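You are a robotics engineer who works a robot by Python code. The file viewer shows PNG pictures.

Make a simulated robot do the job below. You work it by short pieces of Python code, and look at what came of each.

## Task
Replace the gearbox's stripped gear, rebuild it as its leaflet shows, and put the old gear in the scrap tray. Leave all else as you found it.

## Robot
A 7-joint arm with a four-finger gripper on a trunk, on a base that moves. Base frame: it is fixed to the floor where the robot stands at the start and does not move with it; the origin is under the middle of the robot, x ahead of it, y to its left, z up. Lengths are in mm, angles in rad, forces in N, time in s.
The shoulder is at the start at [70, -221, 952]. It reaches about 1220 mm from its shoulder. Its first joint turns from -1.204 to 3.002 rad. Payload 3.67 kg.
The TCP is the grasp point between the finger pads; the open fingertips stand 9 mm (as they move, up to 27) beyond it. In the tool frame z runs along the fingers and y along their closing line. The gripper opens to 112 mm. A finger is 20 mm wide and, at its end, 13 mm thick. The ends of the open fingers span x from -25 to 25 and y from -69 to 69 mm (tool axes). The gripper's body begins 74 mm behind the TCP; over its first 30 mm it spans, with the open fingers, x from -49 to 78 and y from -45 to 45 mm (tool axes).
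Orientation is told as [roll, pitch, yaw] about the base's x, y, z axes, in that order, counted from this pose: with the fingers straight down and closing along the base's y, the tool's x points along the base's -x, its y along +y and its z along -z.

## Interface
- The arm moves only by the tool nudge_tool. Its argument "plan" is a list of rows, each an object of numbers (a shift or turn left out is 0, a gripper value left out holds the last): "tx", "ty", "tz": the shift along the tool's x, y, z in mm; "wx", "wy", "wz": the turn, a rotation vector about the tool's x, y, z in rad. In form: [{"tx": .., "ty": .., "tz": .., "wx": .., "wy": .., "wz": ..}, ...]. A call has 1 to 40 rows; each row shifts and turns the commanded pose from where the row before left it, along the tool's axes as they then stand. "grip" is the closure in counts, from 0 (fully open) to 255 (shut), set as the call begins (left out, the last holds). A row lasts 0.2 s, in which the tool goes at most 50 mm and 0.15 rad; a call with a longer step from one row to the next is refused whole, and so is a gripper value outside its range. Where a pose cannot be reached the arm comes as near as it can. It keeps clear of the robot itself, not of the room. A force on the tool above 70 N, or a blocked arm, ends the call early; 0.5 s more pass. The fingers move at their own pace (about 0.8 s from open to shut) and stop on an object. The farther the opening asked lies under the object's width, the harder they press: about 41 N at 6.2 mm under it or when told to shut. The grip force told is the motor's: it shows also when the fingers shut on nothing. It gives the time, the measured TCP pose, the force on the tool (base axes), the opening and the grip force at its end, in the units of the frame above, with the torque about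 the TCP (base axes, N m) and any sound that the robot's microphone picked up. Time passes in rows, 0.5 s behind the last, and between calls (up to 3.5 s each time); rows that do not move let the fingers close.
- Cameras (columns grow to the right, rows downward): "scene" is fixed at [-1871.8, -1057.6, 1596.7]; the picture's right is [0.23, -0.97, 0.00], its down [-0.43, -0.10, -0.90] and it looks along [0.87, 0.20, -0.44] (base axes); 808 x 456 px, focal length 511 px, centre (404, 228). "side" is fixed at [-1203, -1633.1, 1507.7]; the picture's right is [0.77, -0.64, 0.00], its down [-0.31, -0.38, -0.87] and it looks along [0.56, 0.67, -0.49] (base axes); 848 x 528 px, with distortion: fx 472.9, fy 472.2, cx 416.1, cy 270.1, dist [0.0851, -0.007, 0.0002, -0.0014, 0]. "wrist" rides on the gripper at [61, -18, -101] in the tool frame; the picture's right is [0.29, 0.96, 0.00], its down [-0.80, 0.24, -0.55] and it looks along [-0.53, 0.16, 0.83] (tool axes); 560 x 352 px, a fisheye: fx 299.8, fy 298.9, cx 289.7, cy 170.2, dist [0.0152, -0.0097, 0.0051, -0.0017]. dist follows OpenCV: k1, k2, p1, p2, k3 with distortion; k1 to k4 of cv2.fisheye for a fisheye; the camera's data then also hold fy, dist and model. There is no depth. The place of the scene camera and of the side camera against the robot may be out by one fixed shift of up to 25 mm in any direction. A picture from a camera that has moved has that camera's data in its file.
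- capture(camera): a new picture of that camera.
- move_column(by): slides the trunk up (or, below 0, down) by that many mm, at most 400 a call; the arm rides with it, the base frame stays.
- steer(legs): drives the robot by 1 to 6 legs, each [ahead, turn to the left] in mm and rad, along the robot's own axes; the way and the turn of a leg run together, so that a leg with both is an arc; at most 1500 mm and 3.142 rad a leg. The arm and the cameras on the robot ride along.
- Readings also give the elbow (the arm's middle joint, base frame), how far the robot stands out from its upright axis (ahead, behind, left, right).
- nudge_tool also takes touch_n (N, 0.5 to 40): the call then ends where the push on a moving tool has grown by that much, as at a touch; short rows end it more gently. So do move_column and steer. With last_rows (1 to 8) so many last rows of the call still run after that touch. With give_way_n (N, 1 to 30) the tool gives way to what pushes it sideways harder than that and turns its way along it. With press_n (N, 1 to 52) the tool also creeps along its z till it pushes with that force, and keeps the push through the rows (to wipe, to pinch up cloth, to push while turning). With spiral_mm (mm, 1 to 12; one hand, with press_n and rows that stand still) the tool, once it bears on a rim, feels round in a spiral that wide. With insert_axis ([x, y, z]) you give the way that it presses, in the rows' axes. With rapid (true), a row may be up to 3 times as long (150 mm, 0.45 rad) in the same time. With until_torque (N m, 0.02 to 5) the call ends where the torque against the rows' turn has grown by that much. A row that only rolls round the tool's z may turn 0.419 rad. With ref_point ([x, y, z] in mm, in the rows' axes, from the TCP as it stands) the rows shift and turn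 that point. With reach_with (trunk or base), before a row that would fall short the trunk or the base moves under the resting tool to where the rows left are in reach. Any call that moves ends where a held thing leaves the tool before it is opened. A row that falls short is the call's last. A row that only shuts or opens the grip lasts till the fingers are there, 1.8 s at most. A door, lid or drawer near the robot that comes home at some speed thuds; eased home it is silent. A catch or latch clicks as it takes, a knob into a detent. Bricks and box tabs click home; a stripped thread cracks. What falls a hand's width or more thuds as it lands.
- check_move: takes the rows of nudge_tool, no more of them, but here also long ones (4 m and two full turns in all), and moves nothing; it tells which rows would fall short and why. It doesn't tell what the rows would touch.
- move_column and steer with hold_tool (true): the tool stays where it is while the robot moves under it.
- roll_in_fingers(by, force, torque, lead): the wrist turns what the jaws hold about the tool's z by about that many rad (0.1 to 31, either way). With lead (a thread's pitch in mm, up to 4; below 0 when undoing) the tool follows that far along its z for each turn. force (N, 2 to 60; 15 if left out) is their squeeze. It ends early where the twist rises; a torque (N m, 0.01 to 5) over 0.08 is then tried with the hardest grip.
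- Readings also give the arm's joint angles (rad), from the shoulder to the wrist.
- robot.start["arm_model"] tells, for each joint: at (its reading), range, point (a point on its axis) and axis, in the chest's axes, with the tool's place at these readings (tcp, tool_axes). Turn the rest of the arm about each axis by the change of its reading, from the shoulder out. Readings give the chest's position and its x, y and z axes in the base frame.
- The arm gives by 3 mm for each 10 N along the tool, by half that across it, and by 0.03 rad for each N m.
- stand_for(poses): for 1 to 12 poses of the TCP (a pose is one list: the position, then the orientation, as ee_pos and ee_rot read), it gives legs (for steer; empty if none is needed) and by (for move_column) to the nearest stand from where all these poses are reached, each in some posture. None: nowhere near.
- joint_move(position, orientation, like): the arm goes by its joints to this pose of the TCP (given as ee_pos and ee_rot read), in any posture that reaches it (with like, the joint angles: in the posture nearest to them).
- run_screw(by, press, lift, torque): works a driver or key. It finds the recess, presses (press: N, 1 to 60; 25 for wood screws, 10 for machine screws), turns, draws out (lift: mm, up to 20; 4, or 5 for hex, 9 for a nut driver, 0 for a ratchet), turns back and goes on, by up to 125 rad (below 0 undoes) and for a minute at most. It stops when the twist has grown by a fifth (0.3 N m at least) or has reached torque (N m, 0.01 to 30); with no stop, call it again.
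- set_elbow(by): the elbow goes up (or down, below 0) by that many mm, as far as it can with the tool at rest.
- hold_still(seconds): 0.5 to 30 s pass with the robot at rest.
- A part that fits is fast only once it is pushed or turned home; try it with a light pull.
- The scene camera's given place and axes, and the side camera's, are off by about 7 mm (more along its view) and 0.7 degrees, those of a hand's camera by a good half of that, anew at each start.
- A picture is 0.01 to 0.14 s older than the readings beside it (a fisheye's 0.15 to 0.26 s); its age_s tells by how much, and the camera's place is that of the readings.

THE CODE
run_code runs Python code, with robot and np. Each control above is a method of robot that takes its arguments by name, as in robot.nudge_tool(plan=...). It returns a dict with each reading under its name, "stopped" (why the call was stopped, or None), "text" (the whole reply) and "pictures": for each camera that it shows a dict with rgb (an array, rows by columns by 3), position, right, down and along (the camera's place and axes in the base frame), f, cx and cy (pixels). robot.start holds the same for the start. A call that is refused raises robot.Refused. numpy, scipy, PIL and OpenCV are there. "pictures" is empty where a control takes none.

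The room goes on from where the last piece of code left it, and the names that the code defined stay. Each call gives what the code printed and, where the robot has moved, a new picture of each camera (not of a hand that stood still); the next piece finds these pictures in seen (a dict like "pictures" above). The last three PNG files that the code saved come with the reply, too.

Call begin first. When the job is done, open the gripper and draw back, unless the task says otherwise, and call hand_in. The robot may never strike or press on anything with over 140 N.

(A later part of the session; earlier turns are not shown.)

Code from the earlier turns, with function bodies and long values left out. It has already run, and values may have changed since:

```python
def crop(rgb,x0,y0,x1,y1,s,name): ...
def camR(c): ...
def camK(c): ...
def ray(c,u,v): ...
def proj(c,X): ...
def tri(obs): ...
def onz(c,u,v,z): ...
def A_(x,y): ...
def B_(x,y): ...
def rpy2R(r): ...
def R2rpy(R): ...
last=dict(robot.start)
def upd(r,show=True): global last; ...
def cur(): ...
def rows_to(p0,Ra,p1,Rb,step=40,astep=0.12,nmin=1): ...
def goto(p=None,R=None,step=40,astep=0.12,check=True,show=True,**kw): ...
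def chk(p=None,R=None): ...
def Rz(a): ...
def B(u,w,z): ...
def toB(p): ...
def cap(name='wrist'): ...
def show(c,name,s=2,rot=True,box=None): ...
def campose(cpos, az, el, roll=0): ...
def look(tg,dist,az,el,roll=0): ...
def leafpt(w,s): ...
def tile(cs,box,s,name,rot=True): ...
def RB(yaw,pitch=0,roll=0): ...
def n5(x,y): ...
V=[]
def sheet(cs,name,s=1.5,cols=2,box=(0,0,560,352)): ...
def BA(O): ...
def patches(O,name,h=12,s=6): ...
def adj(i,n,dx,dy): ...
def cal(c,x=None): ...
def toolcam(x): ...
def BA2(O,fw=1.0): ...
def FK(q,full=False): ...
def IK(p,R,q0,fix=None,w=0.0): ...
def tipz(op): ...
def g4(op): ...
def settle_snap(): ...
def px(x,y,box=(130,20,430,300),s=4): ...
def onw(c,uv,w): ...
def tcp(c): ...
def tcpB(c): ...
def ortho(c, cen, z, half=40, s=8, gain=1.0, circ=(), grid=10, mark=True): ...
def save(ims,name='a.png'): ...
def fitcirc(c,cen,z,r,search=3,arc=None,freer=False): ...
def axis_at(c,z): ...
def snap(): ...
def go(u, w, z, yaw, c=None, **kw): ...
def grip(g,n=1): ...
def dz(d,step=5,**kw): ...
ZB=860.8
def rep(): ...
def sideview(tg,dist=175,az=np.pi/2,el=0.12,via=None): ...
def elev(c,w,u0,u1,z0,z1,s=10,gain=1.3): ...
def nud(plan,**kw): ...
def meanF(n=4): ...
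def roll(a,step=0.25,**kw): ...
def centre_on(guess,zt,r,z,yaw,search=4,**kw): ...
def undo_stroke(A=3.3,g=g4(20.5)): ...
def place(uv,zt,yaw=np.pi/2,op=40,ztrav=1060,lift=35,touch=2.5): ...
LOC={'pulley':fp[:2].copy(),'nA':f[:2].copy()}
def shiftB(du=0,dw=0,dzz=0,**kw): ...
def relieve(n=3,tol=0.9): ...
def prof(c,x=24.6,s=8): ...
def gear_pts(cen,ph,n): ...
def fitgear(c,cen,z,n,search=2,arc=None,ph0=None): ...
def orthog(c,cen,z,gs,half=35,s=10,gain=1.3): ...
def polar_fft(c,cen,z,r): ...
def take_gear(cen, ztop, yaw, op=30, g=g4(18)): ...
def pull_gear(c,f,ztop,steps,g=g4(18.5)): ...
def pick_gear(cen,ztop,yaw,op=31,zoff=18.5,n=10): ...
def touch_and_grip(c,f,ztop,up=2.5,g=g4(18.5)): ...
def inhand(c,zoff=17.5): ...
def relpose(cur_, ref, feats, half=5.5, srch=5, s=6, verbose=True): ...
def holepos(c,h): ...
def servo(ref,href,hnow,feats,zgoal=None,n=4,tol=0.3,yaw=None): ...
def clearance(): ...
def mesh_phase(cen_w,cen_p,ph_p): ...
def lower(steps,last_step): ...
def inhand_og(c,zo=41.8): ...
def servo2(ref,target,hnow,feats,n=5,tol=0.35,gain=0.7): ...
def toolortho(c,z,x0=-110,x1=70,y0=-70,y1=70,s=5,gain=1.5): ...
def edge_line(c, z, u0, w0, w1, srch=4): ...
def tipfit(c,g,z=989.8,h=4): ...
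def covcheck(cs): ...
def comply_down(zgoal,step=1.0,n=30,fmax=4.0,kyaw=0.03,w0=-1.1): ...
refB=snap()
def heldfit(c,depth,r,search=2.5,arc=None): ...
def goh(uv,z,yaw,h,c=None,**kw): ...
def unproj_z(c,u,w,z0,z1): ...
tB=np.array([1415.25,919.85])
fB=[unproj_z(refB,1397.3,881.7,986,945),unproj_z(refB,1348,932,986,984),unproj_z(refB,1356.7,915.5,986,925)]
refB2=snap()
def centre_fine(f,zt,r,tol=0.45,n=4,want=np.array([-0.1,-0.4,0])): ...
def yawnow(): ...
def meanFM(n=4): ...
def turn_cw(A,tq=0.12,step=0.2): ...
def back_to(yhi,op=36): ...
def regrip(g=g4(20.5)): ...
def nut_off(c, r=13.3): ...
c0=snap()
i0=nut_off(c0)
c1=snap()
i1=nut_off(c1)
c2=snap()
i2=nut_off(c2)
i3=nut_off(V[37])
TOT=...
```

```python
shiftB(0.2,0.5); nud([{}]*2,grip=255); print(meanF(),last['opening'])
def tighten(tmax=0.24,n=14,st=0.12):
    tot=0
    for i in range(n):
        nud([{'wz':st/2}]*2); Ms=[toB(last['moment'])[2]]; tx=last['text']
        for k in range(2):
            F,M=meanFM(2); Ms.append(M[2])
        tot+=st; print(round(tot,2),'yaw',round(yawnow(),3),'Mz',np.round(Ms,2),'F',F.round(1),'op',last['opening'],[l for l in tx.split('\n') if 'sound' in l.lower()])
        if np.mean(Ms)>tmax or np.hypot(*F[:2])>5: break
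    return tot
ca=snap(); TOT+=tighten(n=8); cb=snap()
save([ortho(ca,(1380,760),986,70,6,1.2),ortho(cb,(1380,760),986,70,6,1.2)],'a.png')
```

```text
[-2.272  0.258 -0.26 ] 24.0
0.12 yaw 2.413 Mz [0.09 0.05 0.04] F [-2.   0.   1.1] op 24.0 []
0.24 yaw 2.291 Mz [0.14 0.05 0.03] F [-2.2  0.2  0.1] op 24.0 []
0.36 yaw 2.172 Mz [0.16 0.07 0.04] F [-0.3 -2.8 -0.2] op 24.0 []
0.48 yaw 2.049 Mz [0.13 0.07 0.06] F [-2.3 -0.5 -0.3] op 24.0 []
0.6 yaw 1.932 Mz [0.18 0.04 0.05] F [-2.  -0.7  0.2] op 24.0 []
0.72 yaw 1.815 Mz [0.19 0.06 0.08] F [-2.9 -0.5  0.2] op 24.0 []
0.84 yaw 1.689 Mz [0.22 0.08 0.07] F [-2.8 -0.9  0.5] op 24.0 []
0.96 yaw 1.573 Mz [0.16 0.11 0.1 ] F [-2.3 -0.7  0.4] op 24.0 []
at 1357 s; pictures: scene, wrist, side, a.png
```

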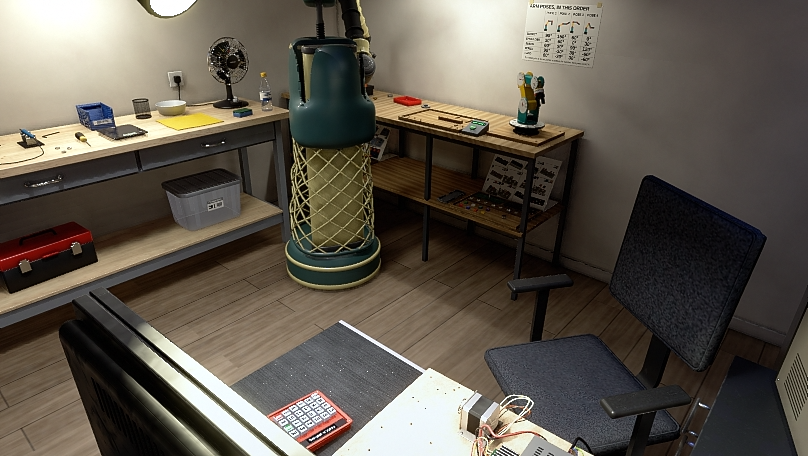

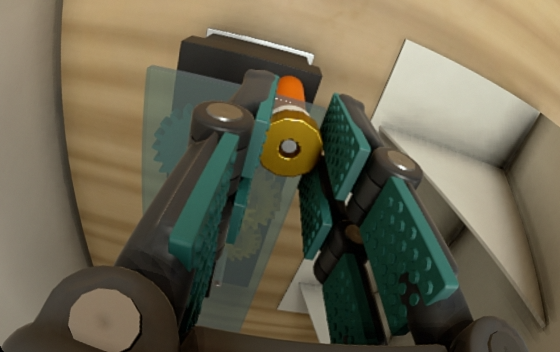

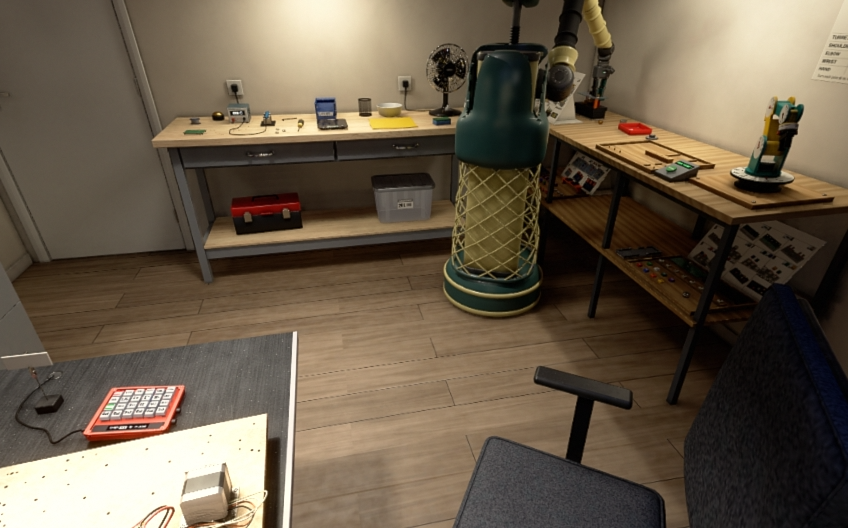

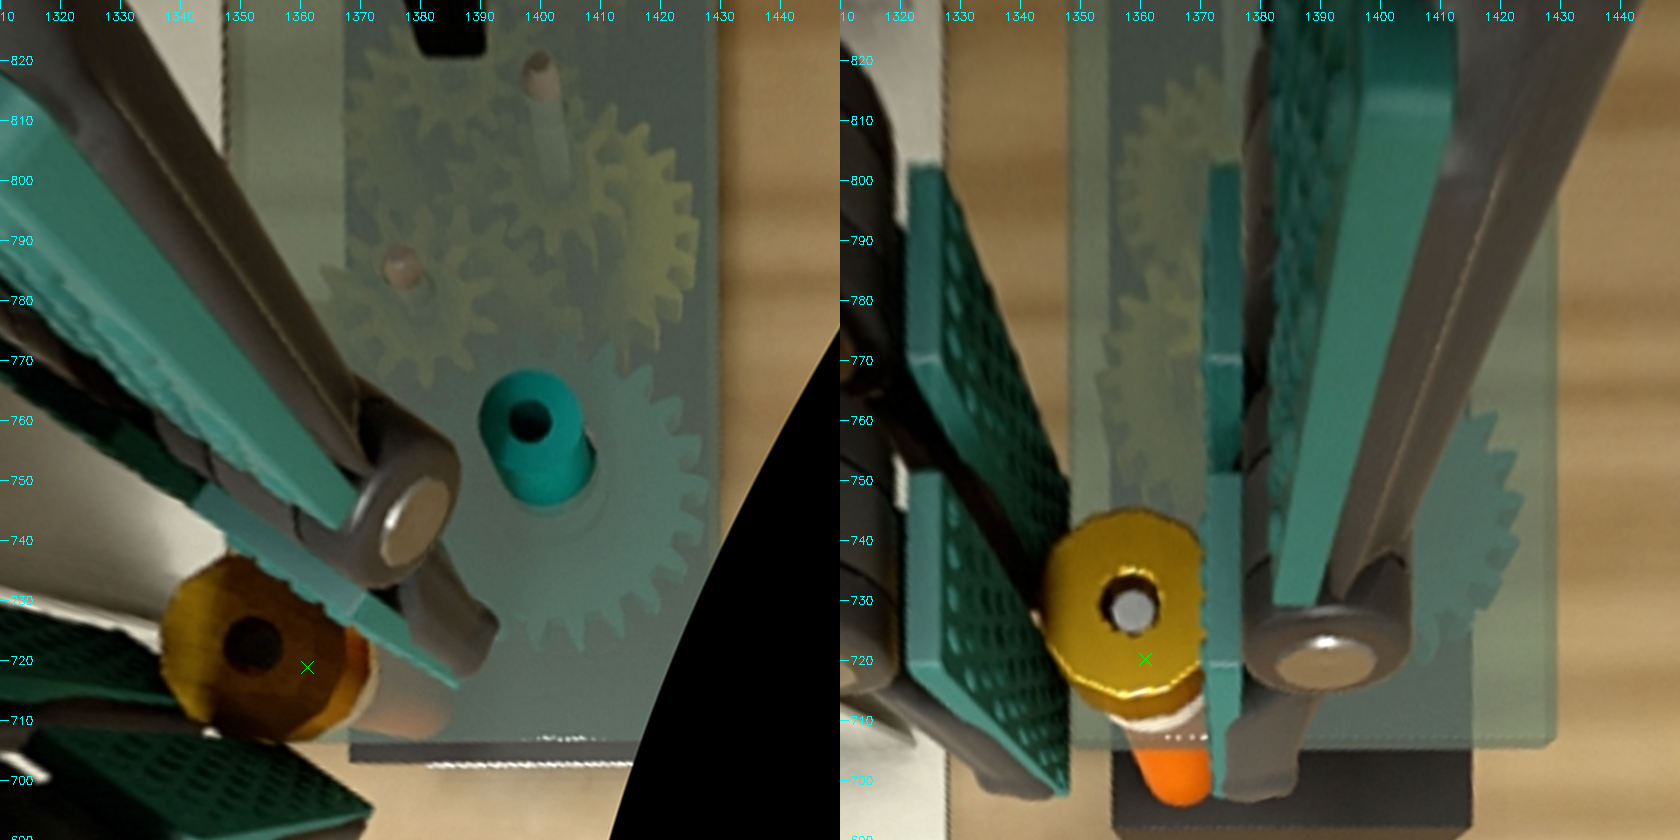

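```python
def tighten(tmax=0.27,n=14,st=0.1):
    tot=0
    for i in range(n):
        nud([{'wz':st/2}]*2); Ms=[toB(last['moment'])[2]]; tx=last['text']
        F,M=meanFM(2); Ms.append(M[2])
        tot+=st; print(round(tot,2),'yaw',round(yawnow(),3),'Mz',np.round(Ms,2),'F',F.round(1),'op',last['opening'],[l for l in tx.split('\n') if 'sound' in l.lower()])
        if Ms[0]>tmax or np.hypot(*F[:2])>5: break
    return tot
TOT+=tighten(n=7); cb=snap(); print(TOT)
save([ortho(V[-2],(1380,760),986,70,6,1.2),ortho(cb,(1380,760),986,70,6,1.2)],'a.png')
```

```text
0.1 yaw 1.472 Mz [0.22 0.11] F [-0.5 -2.9 -0.2] op 24.0 []
0.2 yaw 1.377 Mz [0.22 0.1 ] F [-2.3 -1.5 -0. ] op 24.0 []
0.3 yaw 1.274 Mz [0.27 0.09] F [-2.5 -0.4  0.2] op 24.0 []
0.4 yaw 1.174 Mz [0.15 0.09] F [-2.3 -0.5 -0.1] op 24.0 []
0.5 yaw 1.074 Mz [0.25 0.09] F [-2.4 -0.4  0.4] op 24.0 []
0.6 yaw 0.975 Mz [0.25 0.11] F [-3.   0.2 -0. ] op 24.0 []
0.7 yaw 0.872 Mz [0.25 0.16] F [-0.3 -3.2  0.1] op 24.0 []
26.018
at 1366 s; pictures: scene, wrist, side, a.png
```

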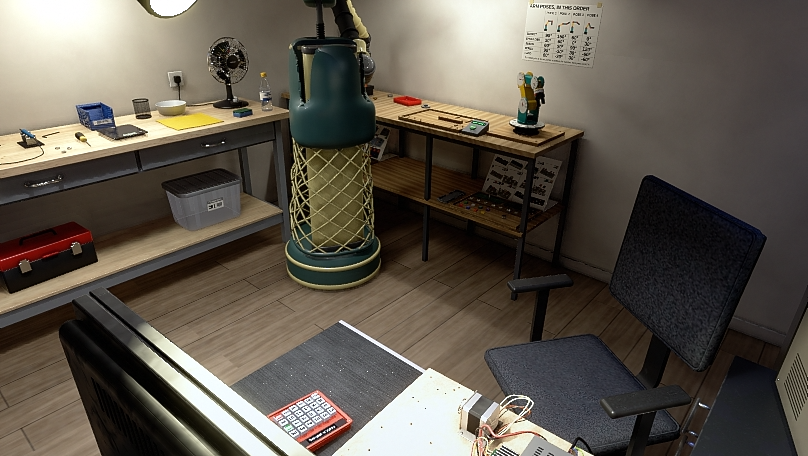

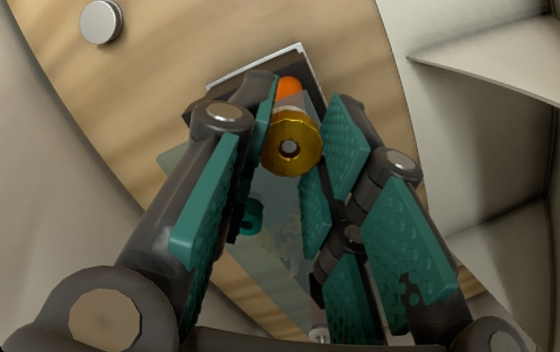

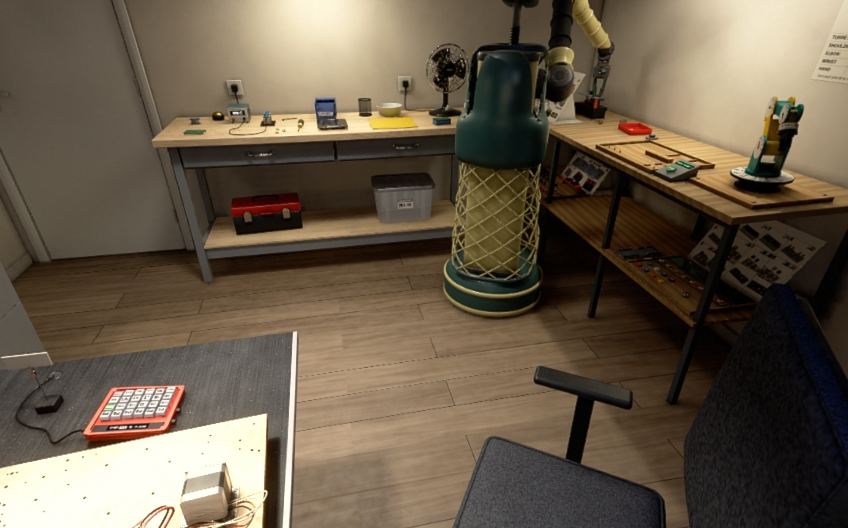

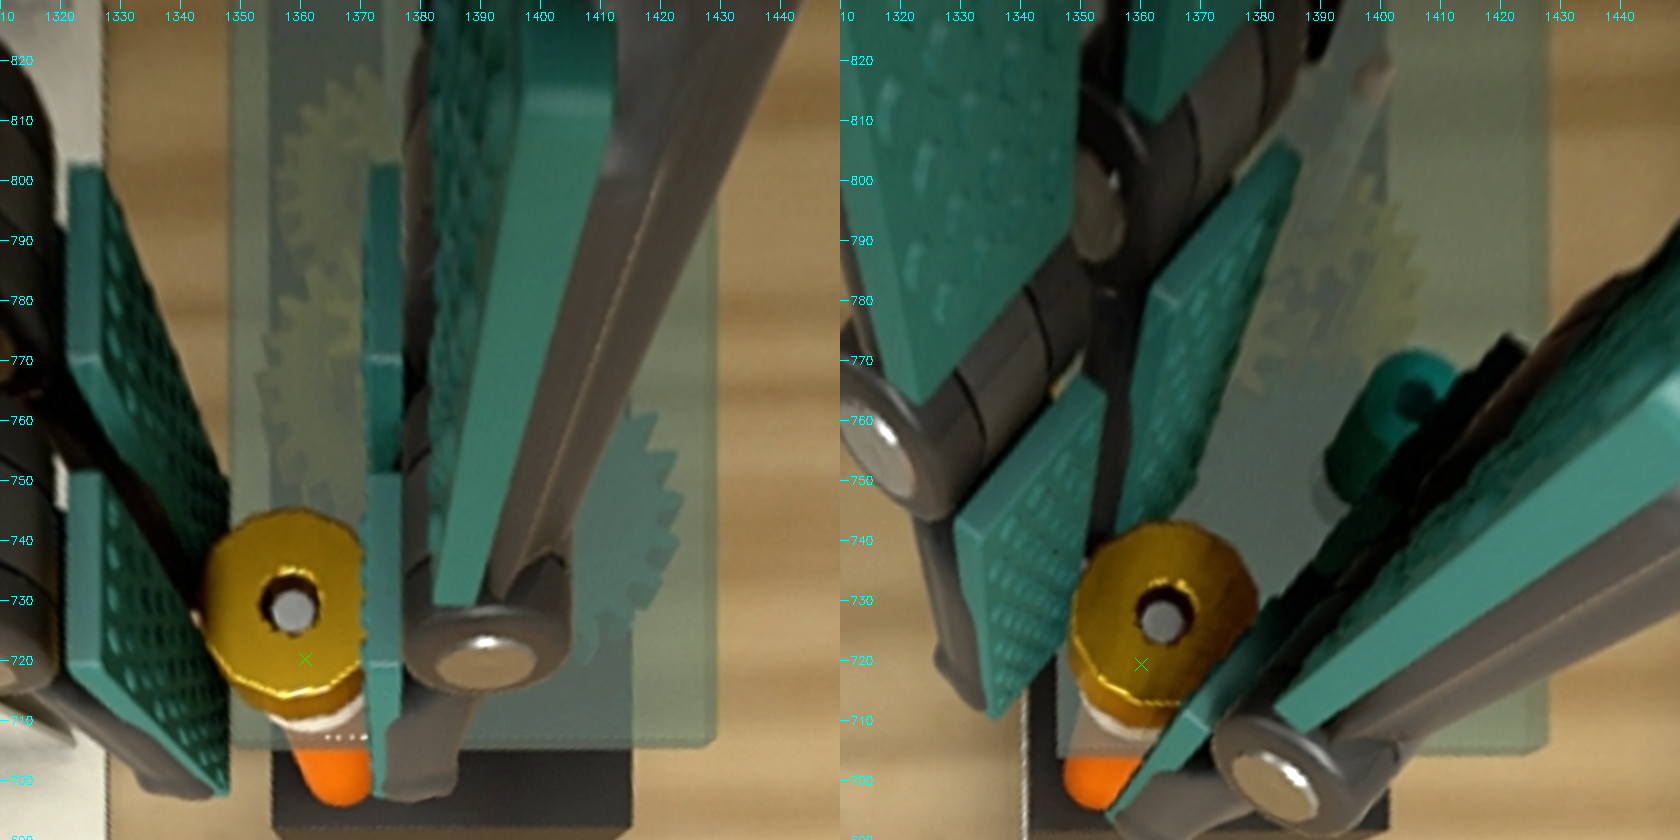

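```python
TOT+=tighten(tmax=0.3,n=3); print(TOT)
nud([{}]*2,grip=g4(40)); cA=snap(); dz(20,6); cA2=snap(); dz(28,14)
i0=nut_off(cA)
go(1400,600,1068,np.pi/2,show=False)
go(*LOC['nB'],922,np.pi/2,step=30,show=False); print(clearance())
f=centre_on(LOC['nB'],ZB+13.4,13.3,896,np.pi/2,touch_n=3); print(f)
c=snap(); f=fitcirc(c,f,ZB+13.4,13.3,search=2,freer=True); print(f,axis_at(c,ZB+13.4),tcpB(c))
save([i0,ortho(c,f[:2],ZB+13.4,25,12,1.1,circ=[tuple(f)])],'a.png')
```

```text
0.1 yaw 0.778 Mz [0.32 0.1 ] F [-0.9 -2.7 -0.2] op 24.0 []
26.118000000000002
B [1361.   720.3 1039.7] rpy [ 0.003 -0.007  0.769] F [ 0.2 -0.5 -0.1] M [-0.03 -0.01 -0.01] op 39.4 ff 0.0 elb 1518 
B [1360.8  720.2 1067. ] rpy [ 0.004 -0.005  0.767] F [-0.2 -0.3 -0.3] M [ 0.01 -0.03  0.02] op 39.4 ff 0.2 elb 1531 
outer [ 0.53 -0.71 16.5 ] 13.58 hole [ 0.38 -0.59 16.5 ] 4.14 [1361.1  721.2 1019.8]
128
[1349.893  611.118]
[1349.794  610.733   13.321] [1348.692  610.53   874.2  ] [1348.696  610.454  895.184]
at 1380 s; pictures: scene, wrist, side, a.png
```

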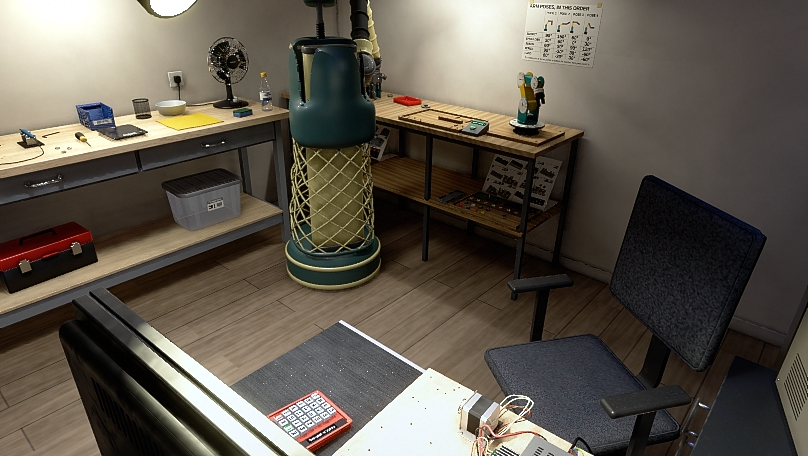

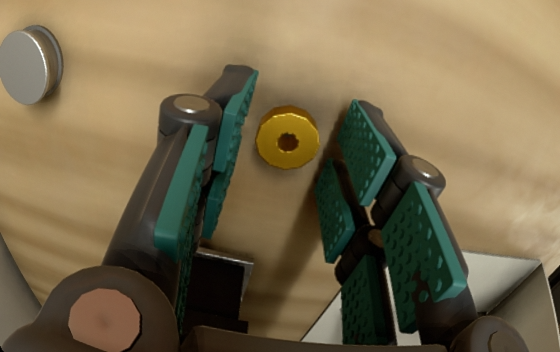

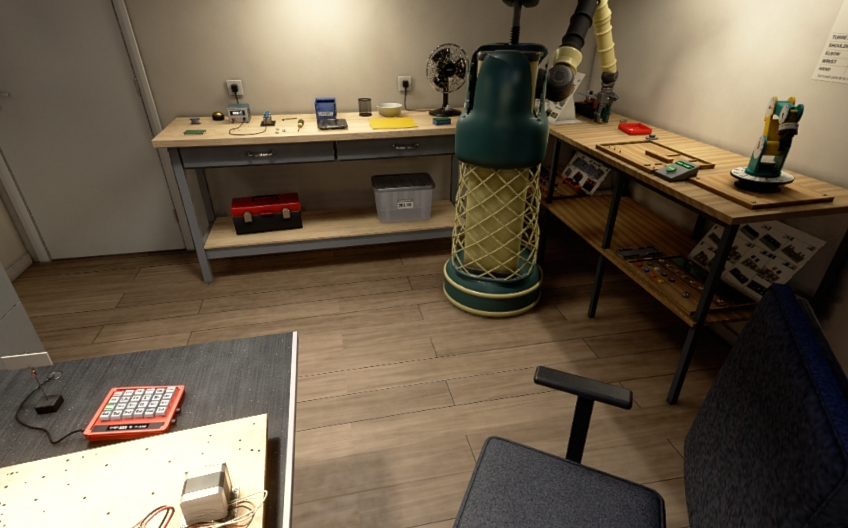

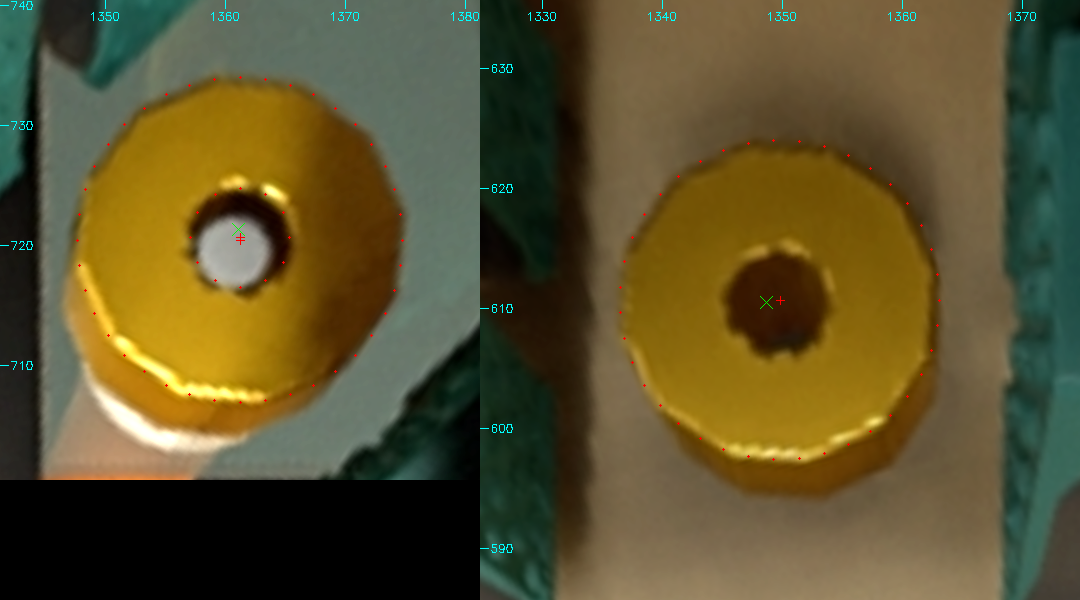

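```python
shiftB(0.7,0.0)
dz(-11,1,touch_n=2); t=snap(); print('touch',tcpB(t)); dz(1.5)
for i in range(4):
    c=snap(); h,f,z=heldfit(c,14.8,13.3); d=toB(tcp(c)[1]@(np.array([h[0]-0.1,h[1]+0.35,0])))[:2]; print(h.round(2),f[2].round(2),d.round(2))
    if np.hypot(*d)<0.45 or i==3: break
    shiftB(*(d*0.9))
grip(g4(20.5),3); dz(4,2); dz(30,10); c=snap()
h,f,z=heldfit(c,14.8,13.2,search=2); h2,f2,_=heldfit(c,14.8,4.3,search=2); print(h.round(2),f[2].round(2),h2.round(2),f2[2].round(2))
save([ortho(c,f[:2],z,18,15,1.4,circ=[tuple(f),tuple(f2)])],'b.png')
hN=h.copy()
assert 22<last['opening']<27
go(1400,600,1068,0.75,show=False)
goh(tB,1068,0.75,hN,show=False); print(clearance())
c=snap(); goh(tB,1036,0.75,hN,c,step=6,show=False,touch_n=3)
c=snap(); print(tcpB(c),holepos(c,hN))
save([ortho(refB2,(1395,900),986,55,8,1.4),ortho(c,(1395,900),986,55,8,1.4)],'a.png')
```

```text
B [1352.4  610.9  887. ] rpy [ 0.002 -0.001  1.57 ] F [-0.1  0.4  0.6] M [-0.02 -0.01  0.  ] op 39.4 ff 0.0 elb 1513 ['stopped in row 11: the force on the tool changed by as much as was asked']
touch [1349.63   609.599  886.046]
B [1351.   609.8  889.5] rpy [ 0.004 -0.003  1.57 ] F [-0.5  0.2 -0.4] M [-0.02  0.02  0.03] op 39.4 ff 0.1 elb 1514 
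[-1.43  0.9  14.8 ] 13.17 [-1.25  1.53]
[ 0.48 -0.52 14.8 ] 13.16 [ 0.17 -0.38]
B [1349.6  611.7  888.5] rpy [ 0.004 -0.003  1.57 ] F [ 0.  -0.1  1. ] M [ 0.01 -0.    0.02] op 24.1 ff 19.3 elb 1514 ['mean force: [-0.15, 0.04, 0.19]']
B [1350.6  611.2  891.6] rpy [ 0.004 -0.003  1.57 ] F [-0.6 -0.1 -0.3] M [ 0.02 -0.01  0.01] op 24.1 ff 19.0 elb 1516 
B [1349.8  612.6  923.3] rpy [ 0.004 -0.003  1.57 ] F [-0.5 -0.7 -1.3] M [ 0.02  0.03 -0.04] op 24.1 ff 18.8 elb 1534 
[ 0.19 -0.19 14.8 ] 13.11 [ 0.03 -0.21 14.8 ] 4.35
194
[1414.466  920.937 1036.351] [1414.525  920.648 1021.552]
at 1400 s; pictures: scene, wrist, side, b.png, a.png
```

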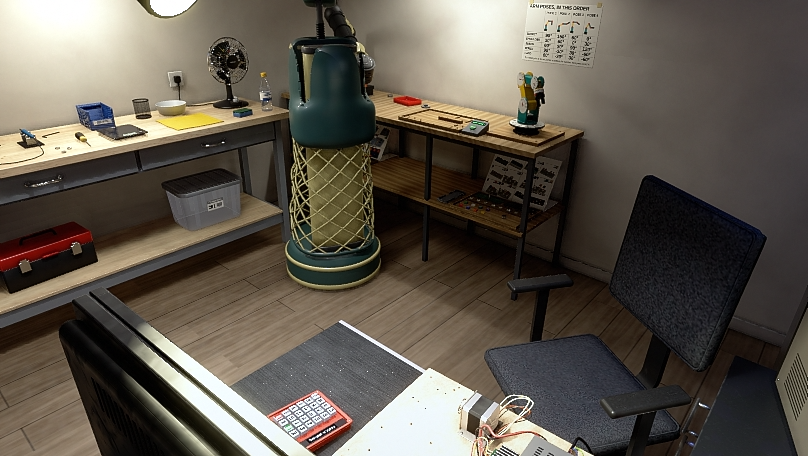

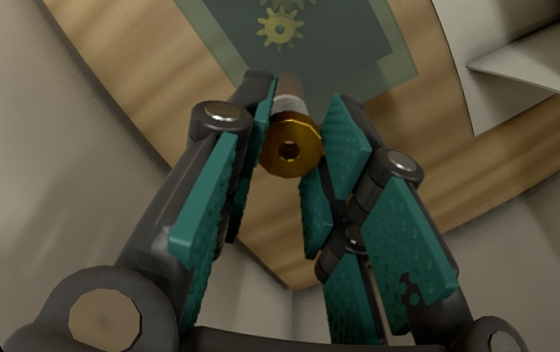

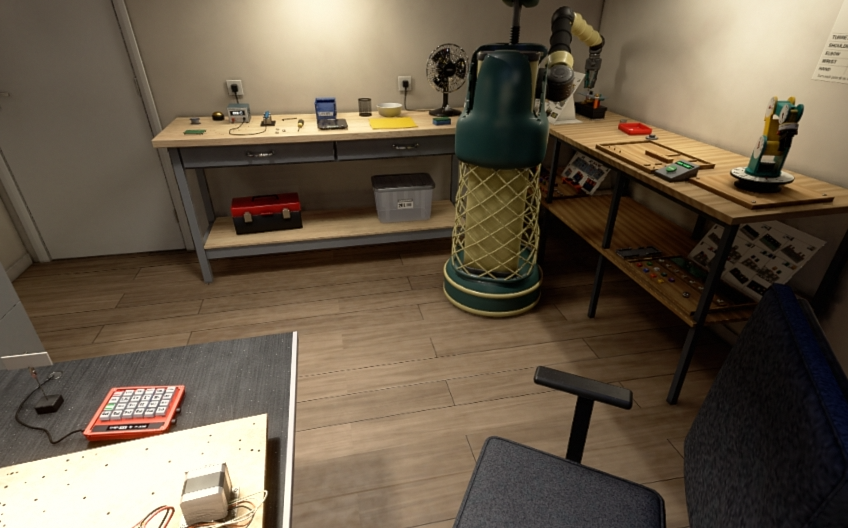

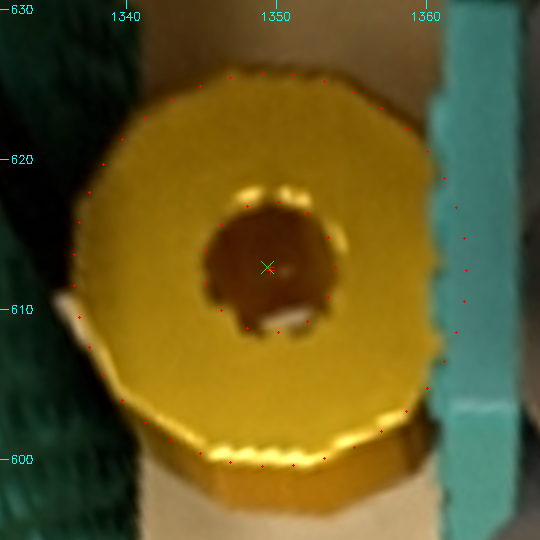

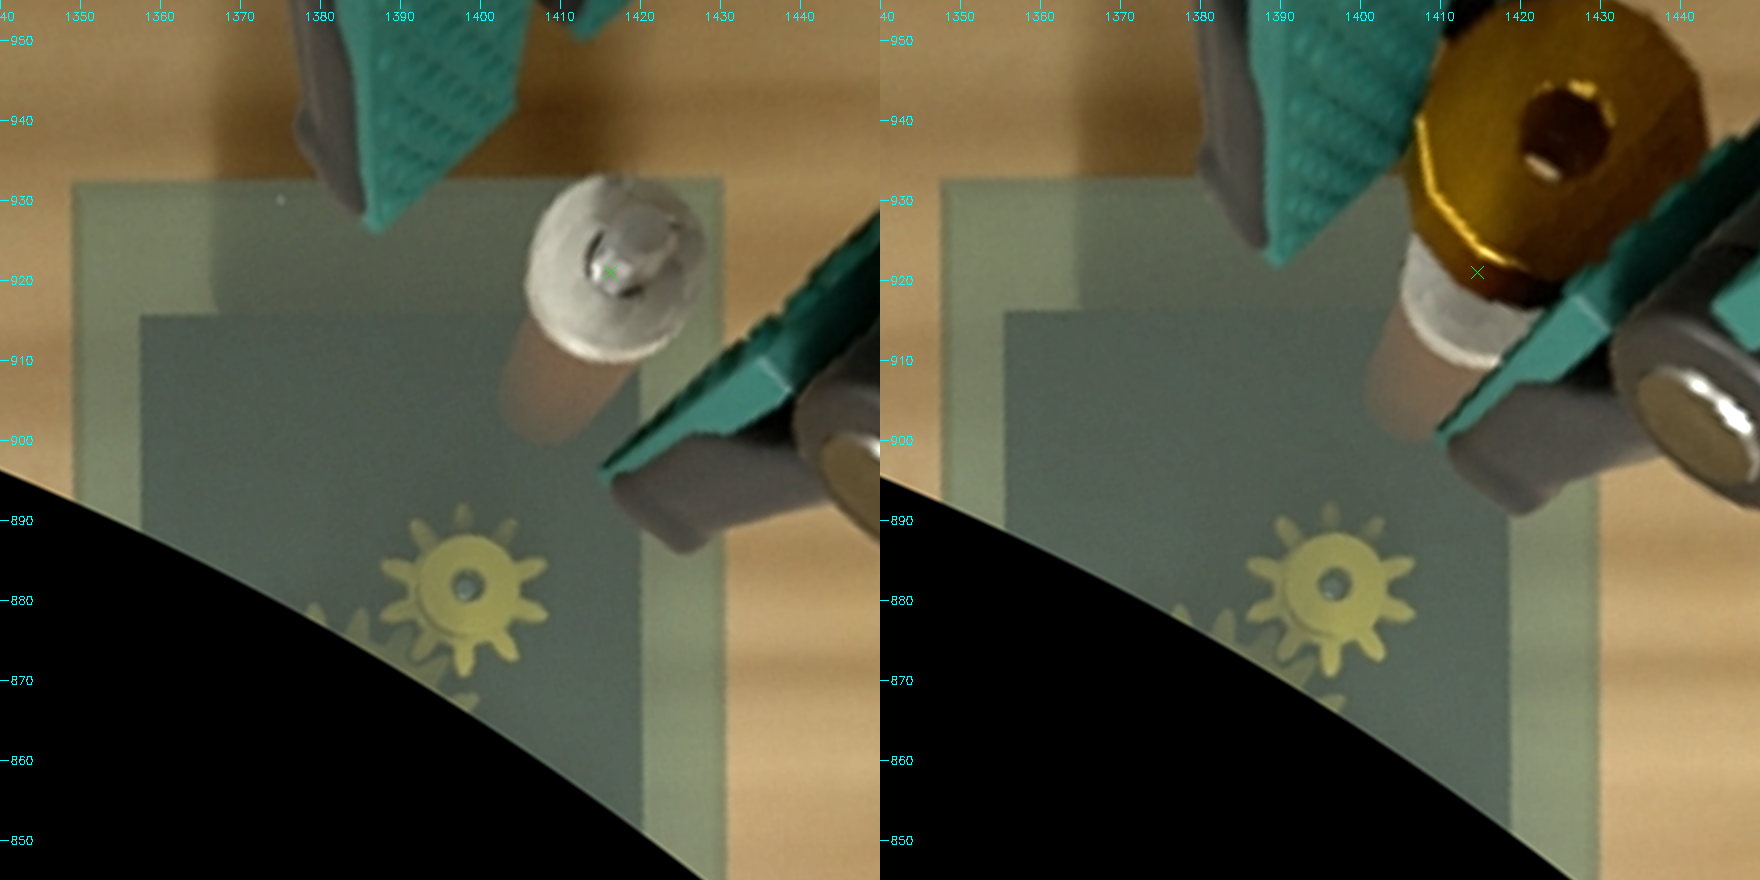

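```python
tBm=tB+np.array([0.2,-0.15])
c,ims=servo2(refB,[tBm[0],tBm[1],1021],hN,fB,n=5)
dz(-5,1,touch_n=2.5)
def comply2(zgoal,step=0.7,n=20,fmax=2.4,w0=-0.55):
    for i in range(n):
        F=meanF(3); z=last['ee_pos'][2]; print(i,'z',z,'F',F.round(1))
        if z<zgoal or F[2]-w0>fmax: break
        s=np.clip(F[:2]/9,-.5,.5); s[np.abs(F[:2])<0.7]=0
        shiftB(s[0],s[1],-step)
comply2(1021)
c=snap(); d,ims=relpose(c,refB,fB); hp=holepos(c,hN); print(hp,tBm+d[:2]-hp[:2]); print(heldfit(c,14.8,13.2)[0],last['joint angles'])
```

```text
feat (1401, 885, 945) -0.56 0.29 ncc 0.99
  feat (1347, 933, 984) -0.29 0.58 ncc 0.99
  feat (1344, 936, 925) -0.85 0.79 ncc 0.99
  d [-0.53  0.47  0.3 ] res [ 0.06  0.2  -0.31  0.02  0.26 -0.22  0.06]
err [ 0.4  -0.49 -0.16] d [-0.53  0.47  0.3 ] tcp [1414.5  920.9 1036.3] rpy [-0.004 -0.003  0.749]
err [-0.56  0.81 -0.12] d [-0.3   0.57  0.69] tcp [1415.7  919.7 1036.6] rpy [-0.003 -0.002  0.749]
err [-0.57  0.81 -0.1 ] d [-0.31  0.57  0.71] tcp [1415.7  919.7 1036.6] rpy [-0.003 -0.002  0.749]
err [-0.23 -0.27  0.87] d [-0.56  0.66 -0.49] tcp [1415.1  920.9 1034.4] rpy [-0.004 -0.003  0.751]
err [-0.24 -0.28  0.9 ] d [-0.57  0.65 -0.46] tcp [1415.1  920.9 1034.4] rpy [-0.004 -0.003  0.751]
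B [1414.8  920.1 1030.9] rpy [-0.002 -0.002  0.75 ] F [-0.6 -0.9 -0.7] M [-0.02 -0.03 -0.01] op 24.1 ff 18.6 elb 1394 
0 z 1031.0 F [-0.1  0.  -0.9]
1 z 1029.5 F [-0.1 -0.4 -0.7]
2 z 1027.6 F [-0.1 -0.3 -0.6]
3 z 1027.2 F [1.5 0.2 0.2]
4 z 1027.7 F [ 0.3 -0.2 -0.6]
5 z 1027.2 F [ 1.4  0.8 -0.5]
6 z 1026.9 F [ 0.1  0.1 -0.6]
7 z 1026.4 F [ 0.3 -0.3 -0.7]
8 z 1026.1 F [ 0.2 -0.5 -0.4]
9 z 1024.5 F [ 0.  -0.1 -0.4]
10 z 1024.0 F [-0.5  0.  -1.5]
11 z 1024.0 F [1.  2.1 0.7]
12 z 1024.0 F [-0.9  0.5  2.8]
  feat (1401, 885, 945) -0.79 -0.11 ncc 0.98
  feat (1347, 933, 984) 0.12 -0.32 ncc 0.97
  feat (1344, 936, 925) -0.66 0.11 ncc 0.99
  d [-0.56  0.16 -0.85] res [ 0.14  0.2  -0.43  0.05  0.29 -0.25 -0.17]
[1415.154  920.117 1007.733] [-0.266 -0.255]
[ 0.237 -0.328 14.801] [2.108, -0.091, -0.602, 1.084, 0.595, -1.196, -0.159]
at 1424 s; pictures: scene, wrist, side
```

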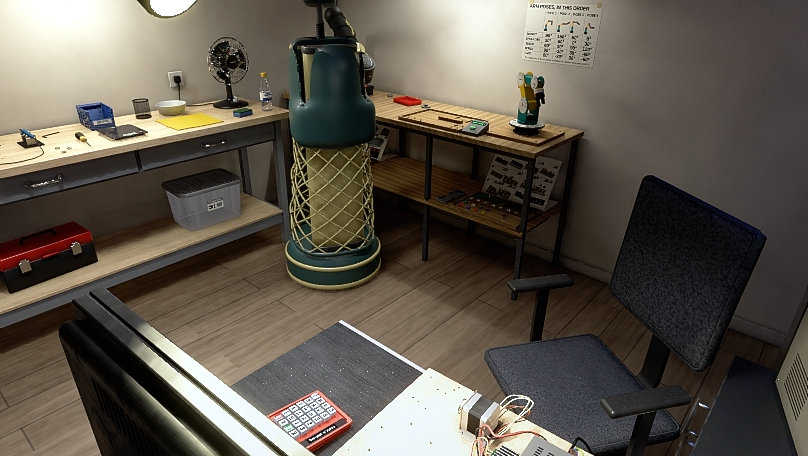

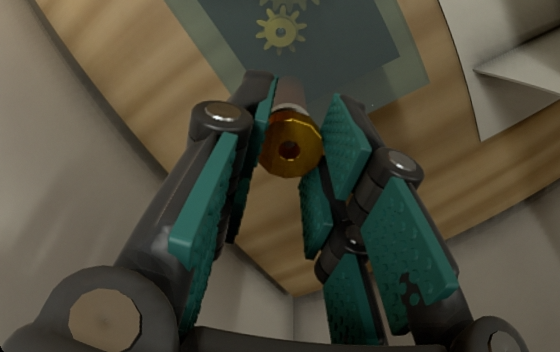

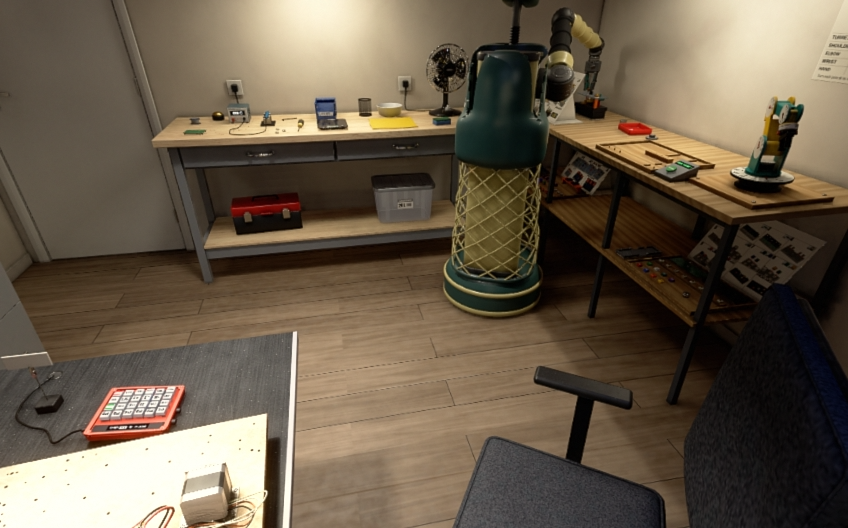

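```python
TOTB=0
a,st,F=turn_cw(0.524); TOTB+=a
for i in range(4):
    back_to(2.844); F0=regrip(); a,st,F=turn_cw(2.618,tq=0.12); TOTB+=a
    if st or np.hypot(*F[:2])>4.2: break
print(TOTB,clearance())
nud([{}]*2,grip=g4(36)); dz(-1.8,1)
c0=snap(); i0=nut_off(c0)
roll(-(1.5-yawnow()),0.4); c1=snap(); i1=nut_off(c1)
roll(-(2.844-yawnow()),0.4); c2=snap(); i2=nut_off(c2)
def offs(cs,dep=16.5):
    o=[toB(tcp(c)[1]@(heldfit(c,dep,13.3)[0]*[1,1,0]-np.array([0.1,-0.3,0])))[:2] for c in cs]; print(np.round(o,2)); return np.mean(o,0)
om=offs([c0,c1,c2]); print(om)
save([i0,i1,i2],'a.png')
```

```text
turned 0.53 F [-0.2 -0.7  2.7] Mz 0.04 0.03 z 1023.8 op 24.1 q7 0.318  
 grip F [2.4 0.4 1.2] op 23.4
turned 2.62 F [ 4.5 -0.4  0.8] Mz 0.02 0.01 z 1022.4 op 23.4 q7 0.314  
3.148 176
B [1415.9  921.3 1020.8] rpy [ 0.004 -0.005  0.227] F [-0.6  0.3  0.4] M [-0.02 -0.05 -0.01] op 35.6 ff 0.1 elb 1378 
outer [ 2.6  -2.21 16.48] 12.63 hole [-2.94 -0.61 16.51] 4.38 [1414.1  921.4 1020.9]
outer [-2.16  0.02 16.5 ] 13.8 hole [-2.31 -0.23 16.5 ] 4.36 [1415.   919.7 1020.3]
outer [ 1.87 -1.08 16.5 ] 13.57 hole [-1.75  0.23 16.5 ] 4.52 [1414.9  920.  1020.9]
[[-2.01 -2.43]
 [-0.16  2.27]
 [ 1.92  0.24]]
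[-0.082  0.028]
at 1441 s; pictures: scene, wrist, side, a.png
```

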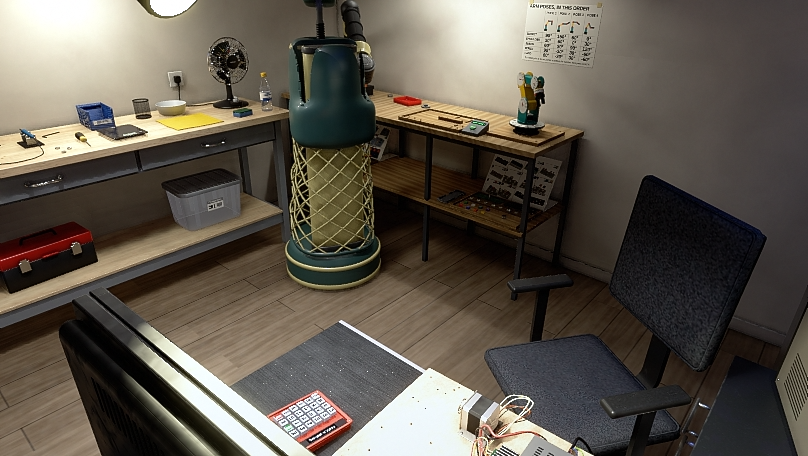

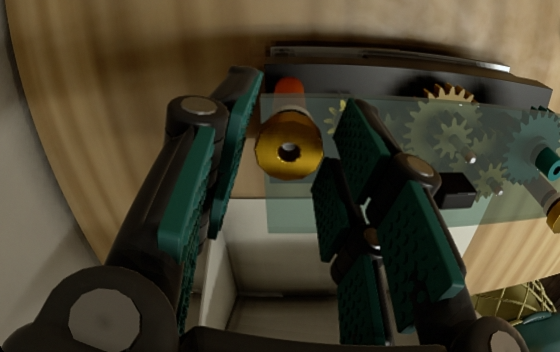

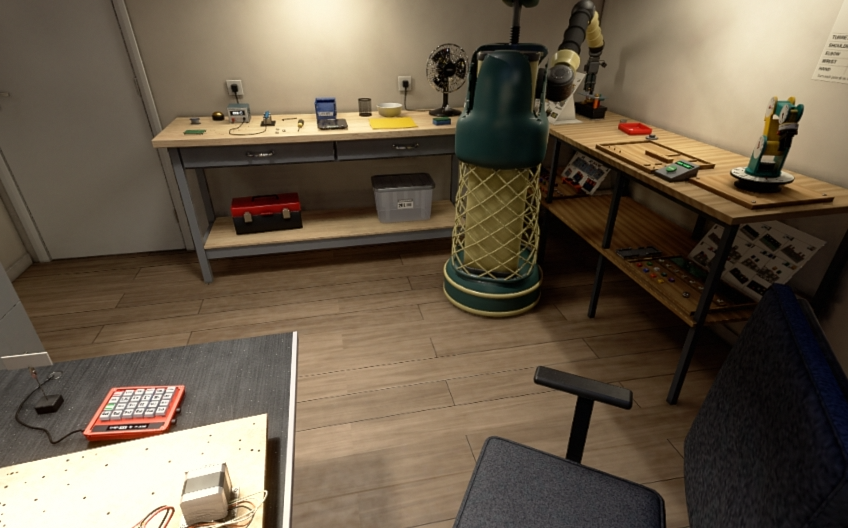

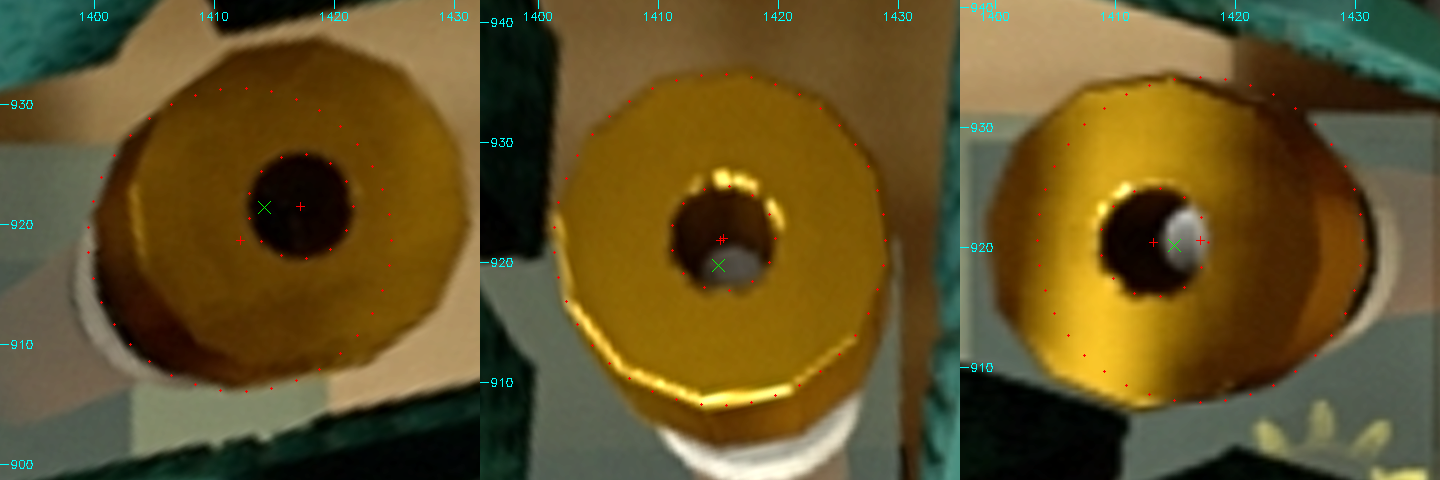

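```python
def offs(cs,dep):
    o=[]
    for c in cs:
        h,f,z=heldfit(c,dep,4.25,search=2.5); h2,f2,_=heldfit(c,dep,13.4,search=1.5); print('  ',h.round(2),f[2].round(2),h2.round(2),f2[2].round(2))
        o.append(toB(tcp(c)[1]@(h*[1,1,0]-np.array([0.1,-0.3,0])))[:2])
    print(np.round(o,2).tolist()); return np.mean(o,0)
om=offs([c0,c1,c2],12.4); print(om)
```

```text
[-0.6  -1.25 12.4 ] 4.21 [-0.55 -1.35 12.4 ] 13.51
   [-0.01 -0.88 12.4 ] 4.18 [ 0.15 -0.64 12.4 ] 13.27
   [ 0.56 -0.44 12.4 ] 4.34 [ 0.45 -0.68 12.4 ] 13.35
[[0.9, -0.76], [0.58, 0.07], [0.48, -0.0]]
[ 0.654 -0.231]
at 1441 s; pictures: none, as the robot has not moved
```

```python
shiftB(0.7,-0.25)
for i in range(9):
    F0=regrip(); a,st,F=turn_cw(2.618,tq=0.12); TOTB+=a
    if st or np.hypot(*F[:2])>5 or last['ee_pos'][2]<1018.3: break
    back_to(2.844)
    m=(F0[:2]+F[:2])/2
    if np.hypot(*m)>2.3: shiftB(*(m/10)); print('  shift',(m/10).round(2))
print(TOTB)
```

```text
grip F [-1.6  0.4  0.8] op 25.1
turned 2.62 F [-1.6 -0.6  0.6] Mz -0.03 -0.05 z 1020.1 op 25.0 q7 0.312  
 grip F [-1.8 -0.8 -0.2] op 24.6
turned 2.62 F [ 0.9  1.7 -0.2] Mz 0.04 -0.05 z 1020.6 op 23.9 q7 0.307  
 grip F [-1.6 -0.2  0.9] op 23.4
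turned 2.62 F [1.9 2.1 0.9] Mz 0.0 -0.06 z 1021.3 op 23.4 q7 0.318  
 grip F [ 0.  -2.9  0.1] op 25.5
turned 2.62 F [ 1.1  1.4 -0.1] Mz 0.0 -0.02 z 1019.9 op 24.9 q7 0.312  
 grip F [0.6 2.5 1.2] op 24.3
turned 2.61 F [-1.9 -0.5  0.1] Mz 0.03 -0.03 z 1021.2 op 24.3 q7 0.309  
 grip F [-1.  -1.   0.9] op 23.5
turned 2.62 F [-0.9  0.   1.1] Mz 0.06 0.01 z 1019.2 op 23.5 q7 0.307  
 grip F [-1.  -0.4  0.6] op 24.7
turned 2.62 F [1.2 2.5 0.2] Mz 0.01 -0.05 z 1019.0 op 24.7 q7 0.302  
 grip F [-1.8  0.1  0.9] op 24.6
turned 2.62 F [ 3.6 -1.1  0. ] Mz 0.07 0.0 z 1020.1 op 24.6 q7 0.311  
 grip F [ 1.2  2.1 -0.1] op 24.1
turned 0.4 F [0.8 1.8 0.2] Mz -0.09 -0.04 z 1021.4 op 24.1 q7 -1.674 stopped in row 3: the torque grew by the amount asked; the commanded pose is now the measured one 
24.508
at 1513 s; pictures: scene, wrist, side
```

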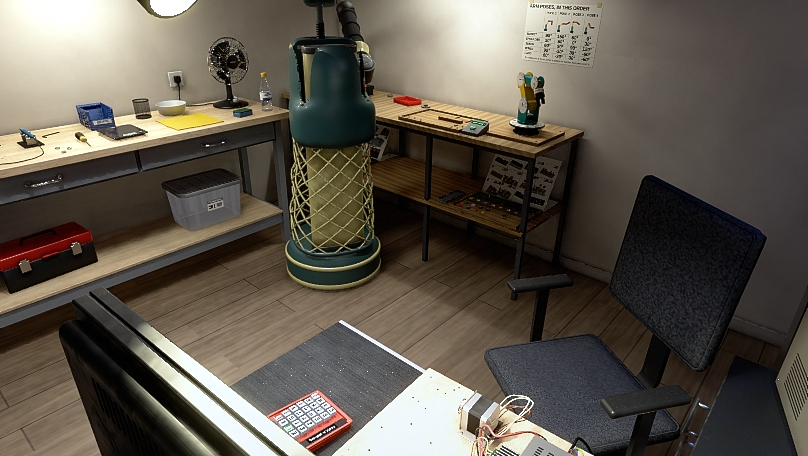

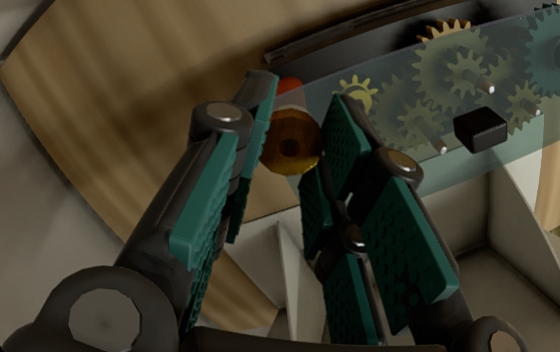

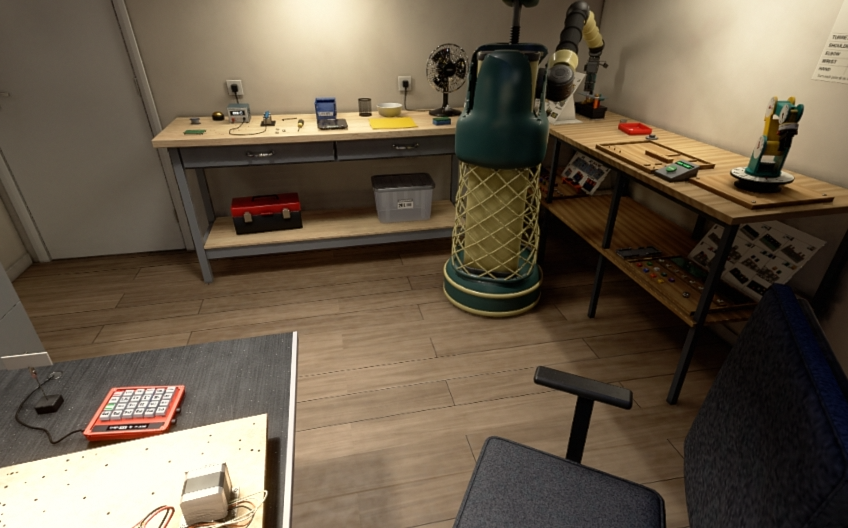

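```python
nud([{}]*2,grip=255); print(meanF(),last['opening'])
ca=snap(); TOTB+=tighten(tmax=0.29,n=17,st=0.11); cb=snap(); print(TOTB)
save([ortho(ca,(1395,880),986,70,6,1.2),ortho(cb,(1395,880),986,70,6,1.2)],'a.png')
```

```text
[0.815 2.628 0.21 ] 24.1
0.11 yaw 2.332 Mz [0.11 0.05] F [1.4 1.1 0.4] op 24.1 []
0.22 yaw 2.221 Mz [0.13 0.06] F [ 2.3  0.1 -0.2] op 24.1 []
0.33 yaw 2.109 Mz [0.16 0.05] F [ 2.7  0.5 -0. ] op 24.1 []
0.44 yaw 1.999 Mz [0.15 0.09] F [ 4.  -0.  -0.6] op 24.1 []
0.55 yaw 1.891 Mz [0.17 0.06] F [2.9 0.8 0. ] op 24.1 []
0.66 yaw 1.78 Mz [0.18 0.1 ] F [ 3.3 -0.1  0.2] op 24.1 []
0.77 yaw 1.672 Mz [0.2  0.08] F [ 3.8 -0.6 -0.1] op 24.1 []
0.88 yaw 1.564 Mz [0.2  0.15] F [ 3.2 -0.3 -0.1] op 24.1 []
0.99 yaw 1.454 Mz [0.21 0.08] F [ 0.3 -2.7  0.3] op 24.1 []
1.1 yaw 1.341 Mz [0.21 0.11] F [ 1.7 -3.4 -0.1] op 24.1 []
1.21 yaw 1.233 Mz [0.25 0.12] F [ 0.4 -2.8  0.4] op 24.1 []
1.32 yaw 1.119 Mz [0.21 0.1 ] F [ 2.1  0.  -0.3] op 24.1 []
1.43 yaw 1.018 Mz [0.28 0.24] F [ 1.5 -2.2 -0.1] op 24.1 []
1.54 yaw 0.905 Mz [0.31 0.11] F [ 3.5 -0.8  0.2] op 23.7 []
26.048
at 1533 s; pictures: scene, wrist, side, a.png
```

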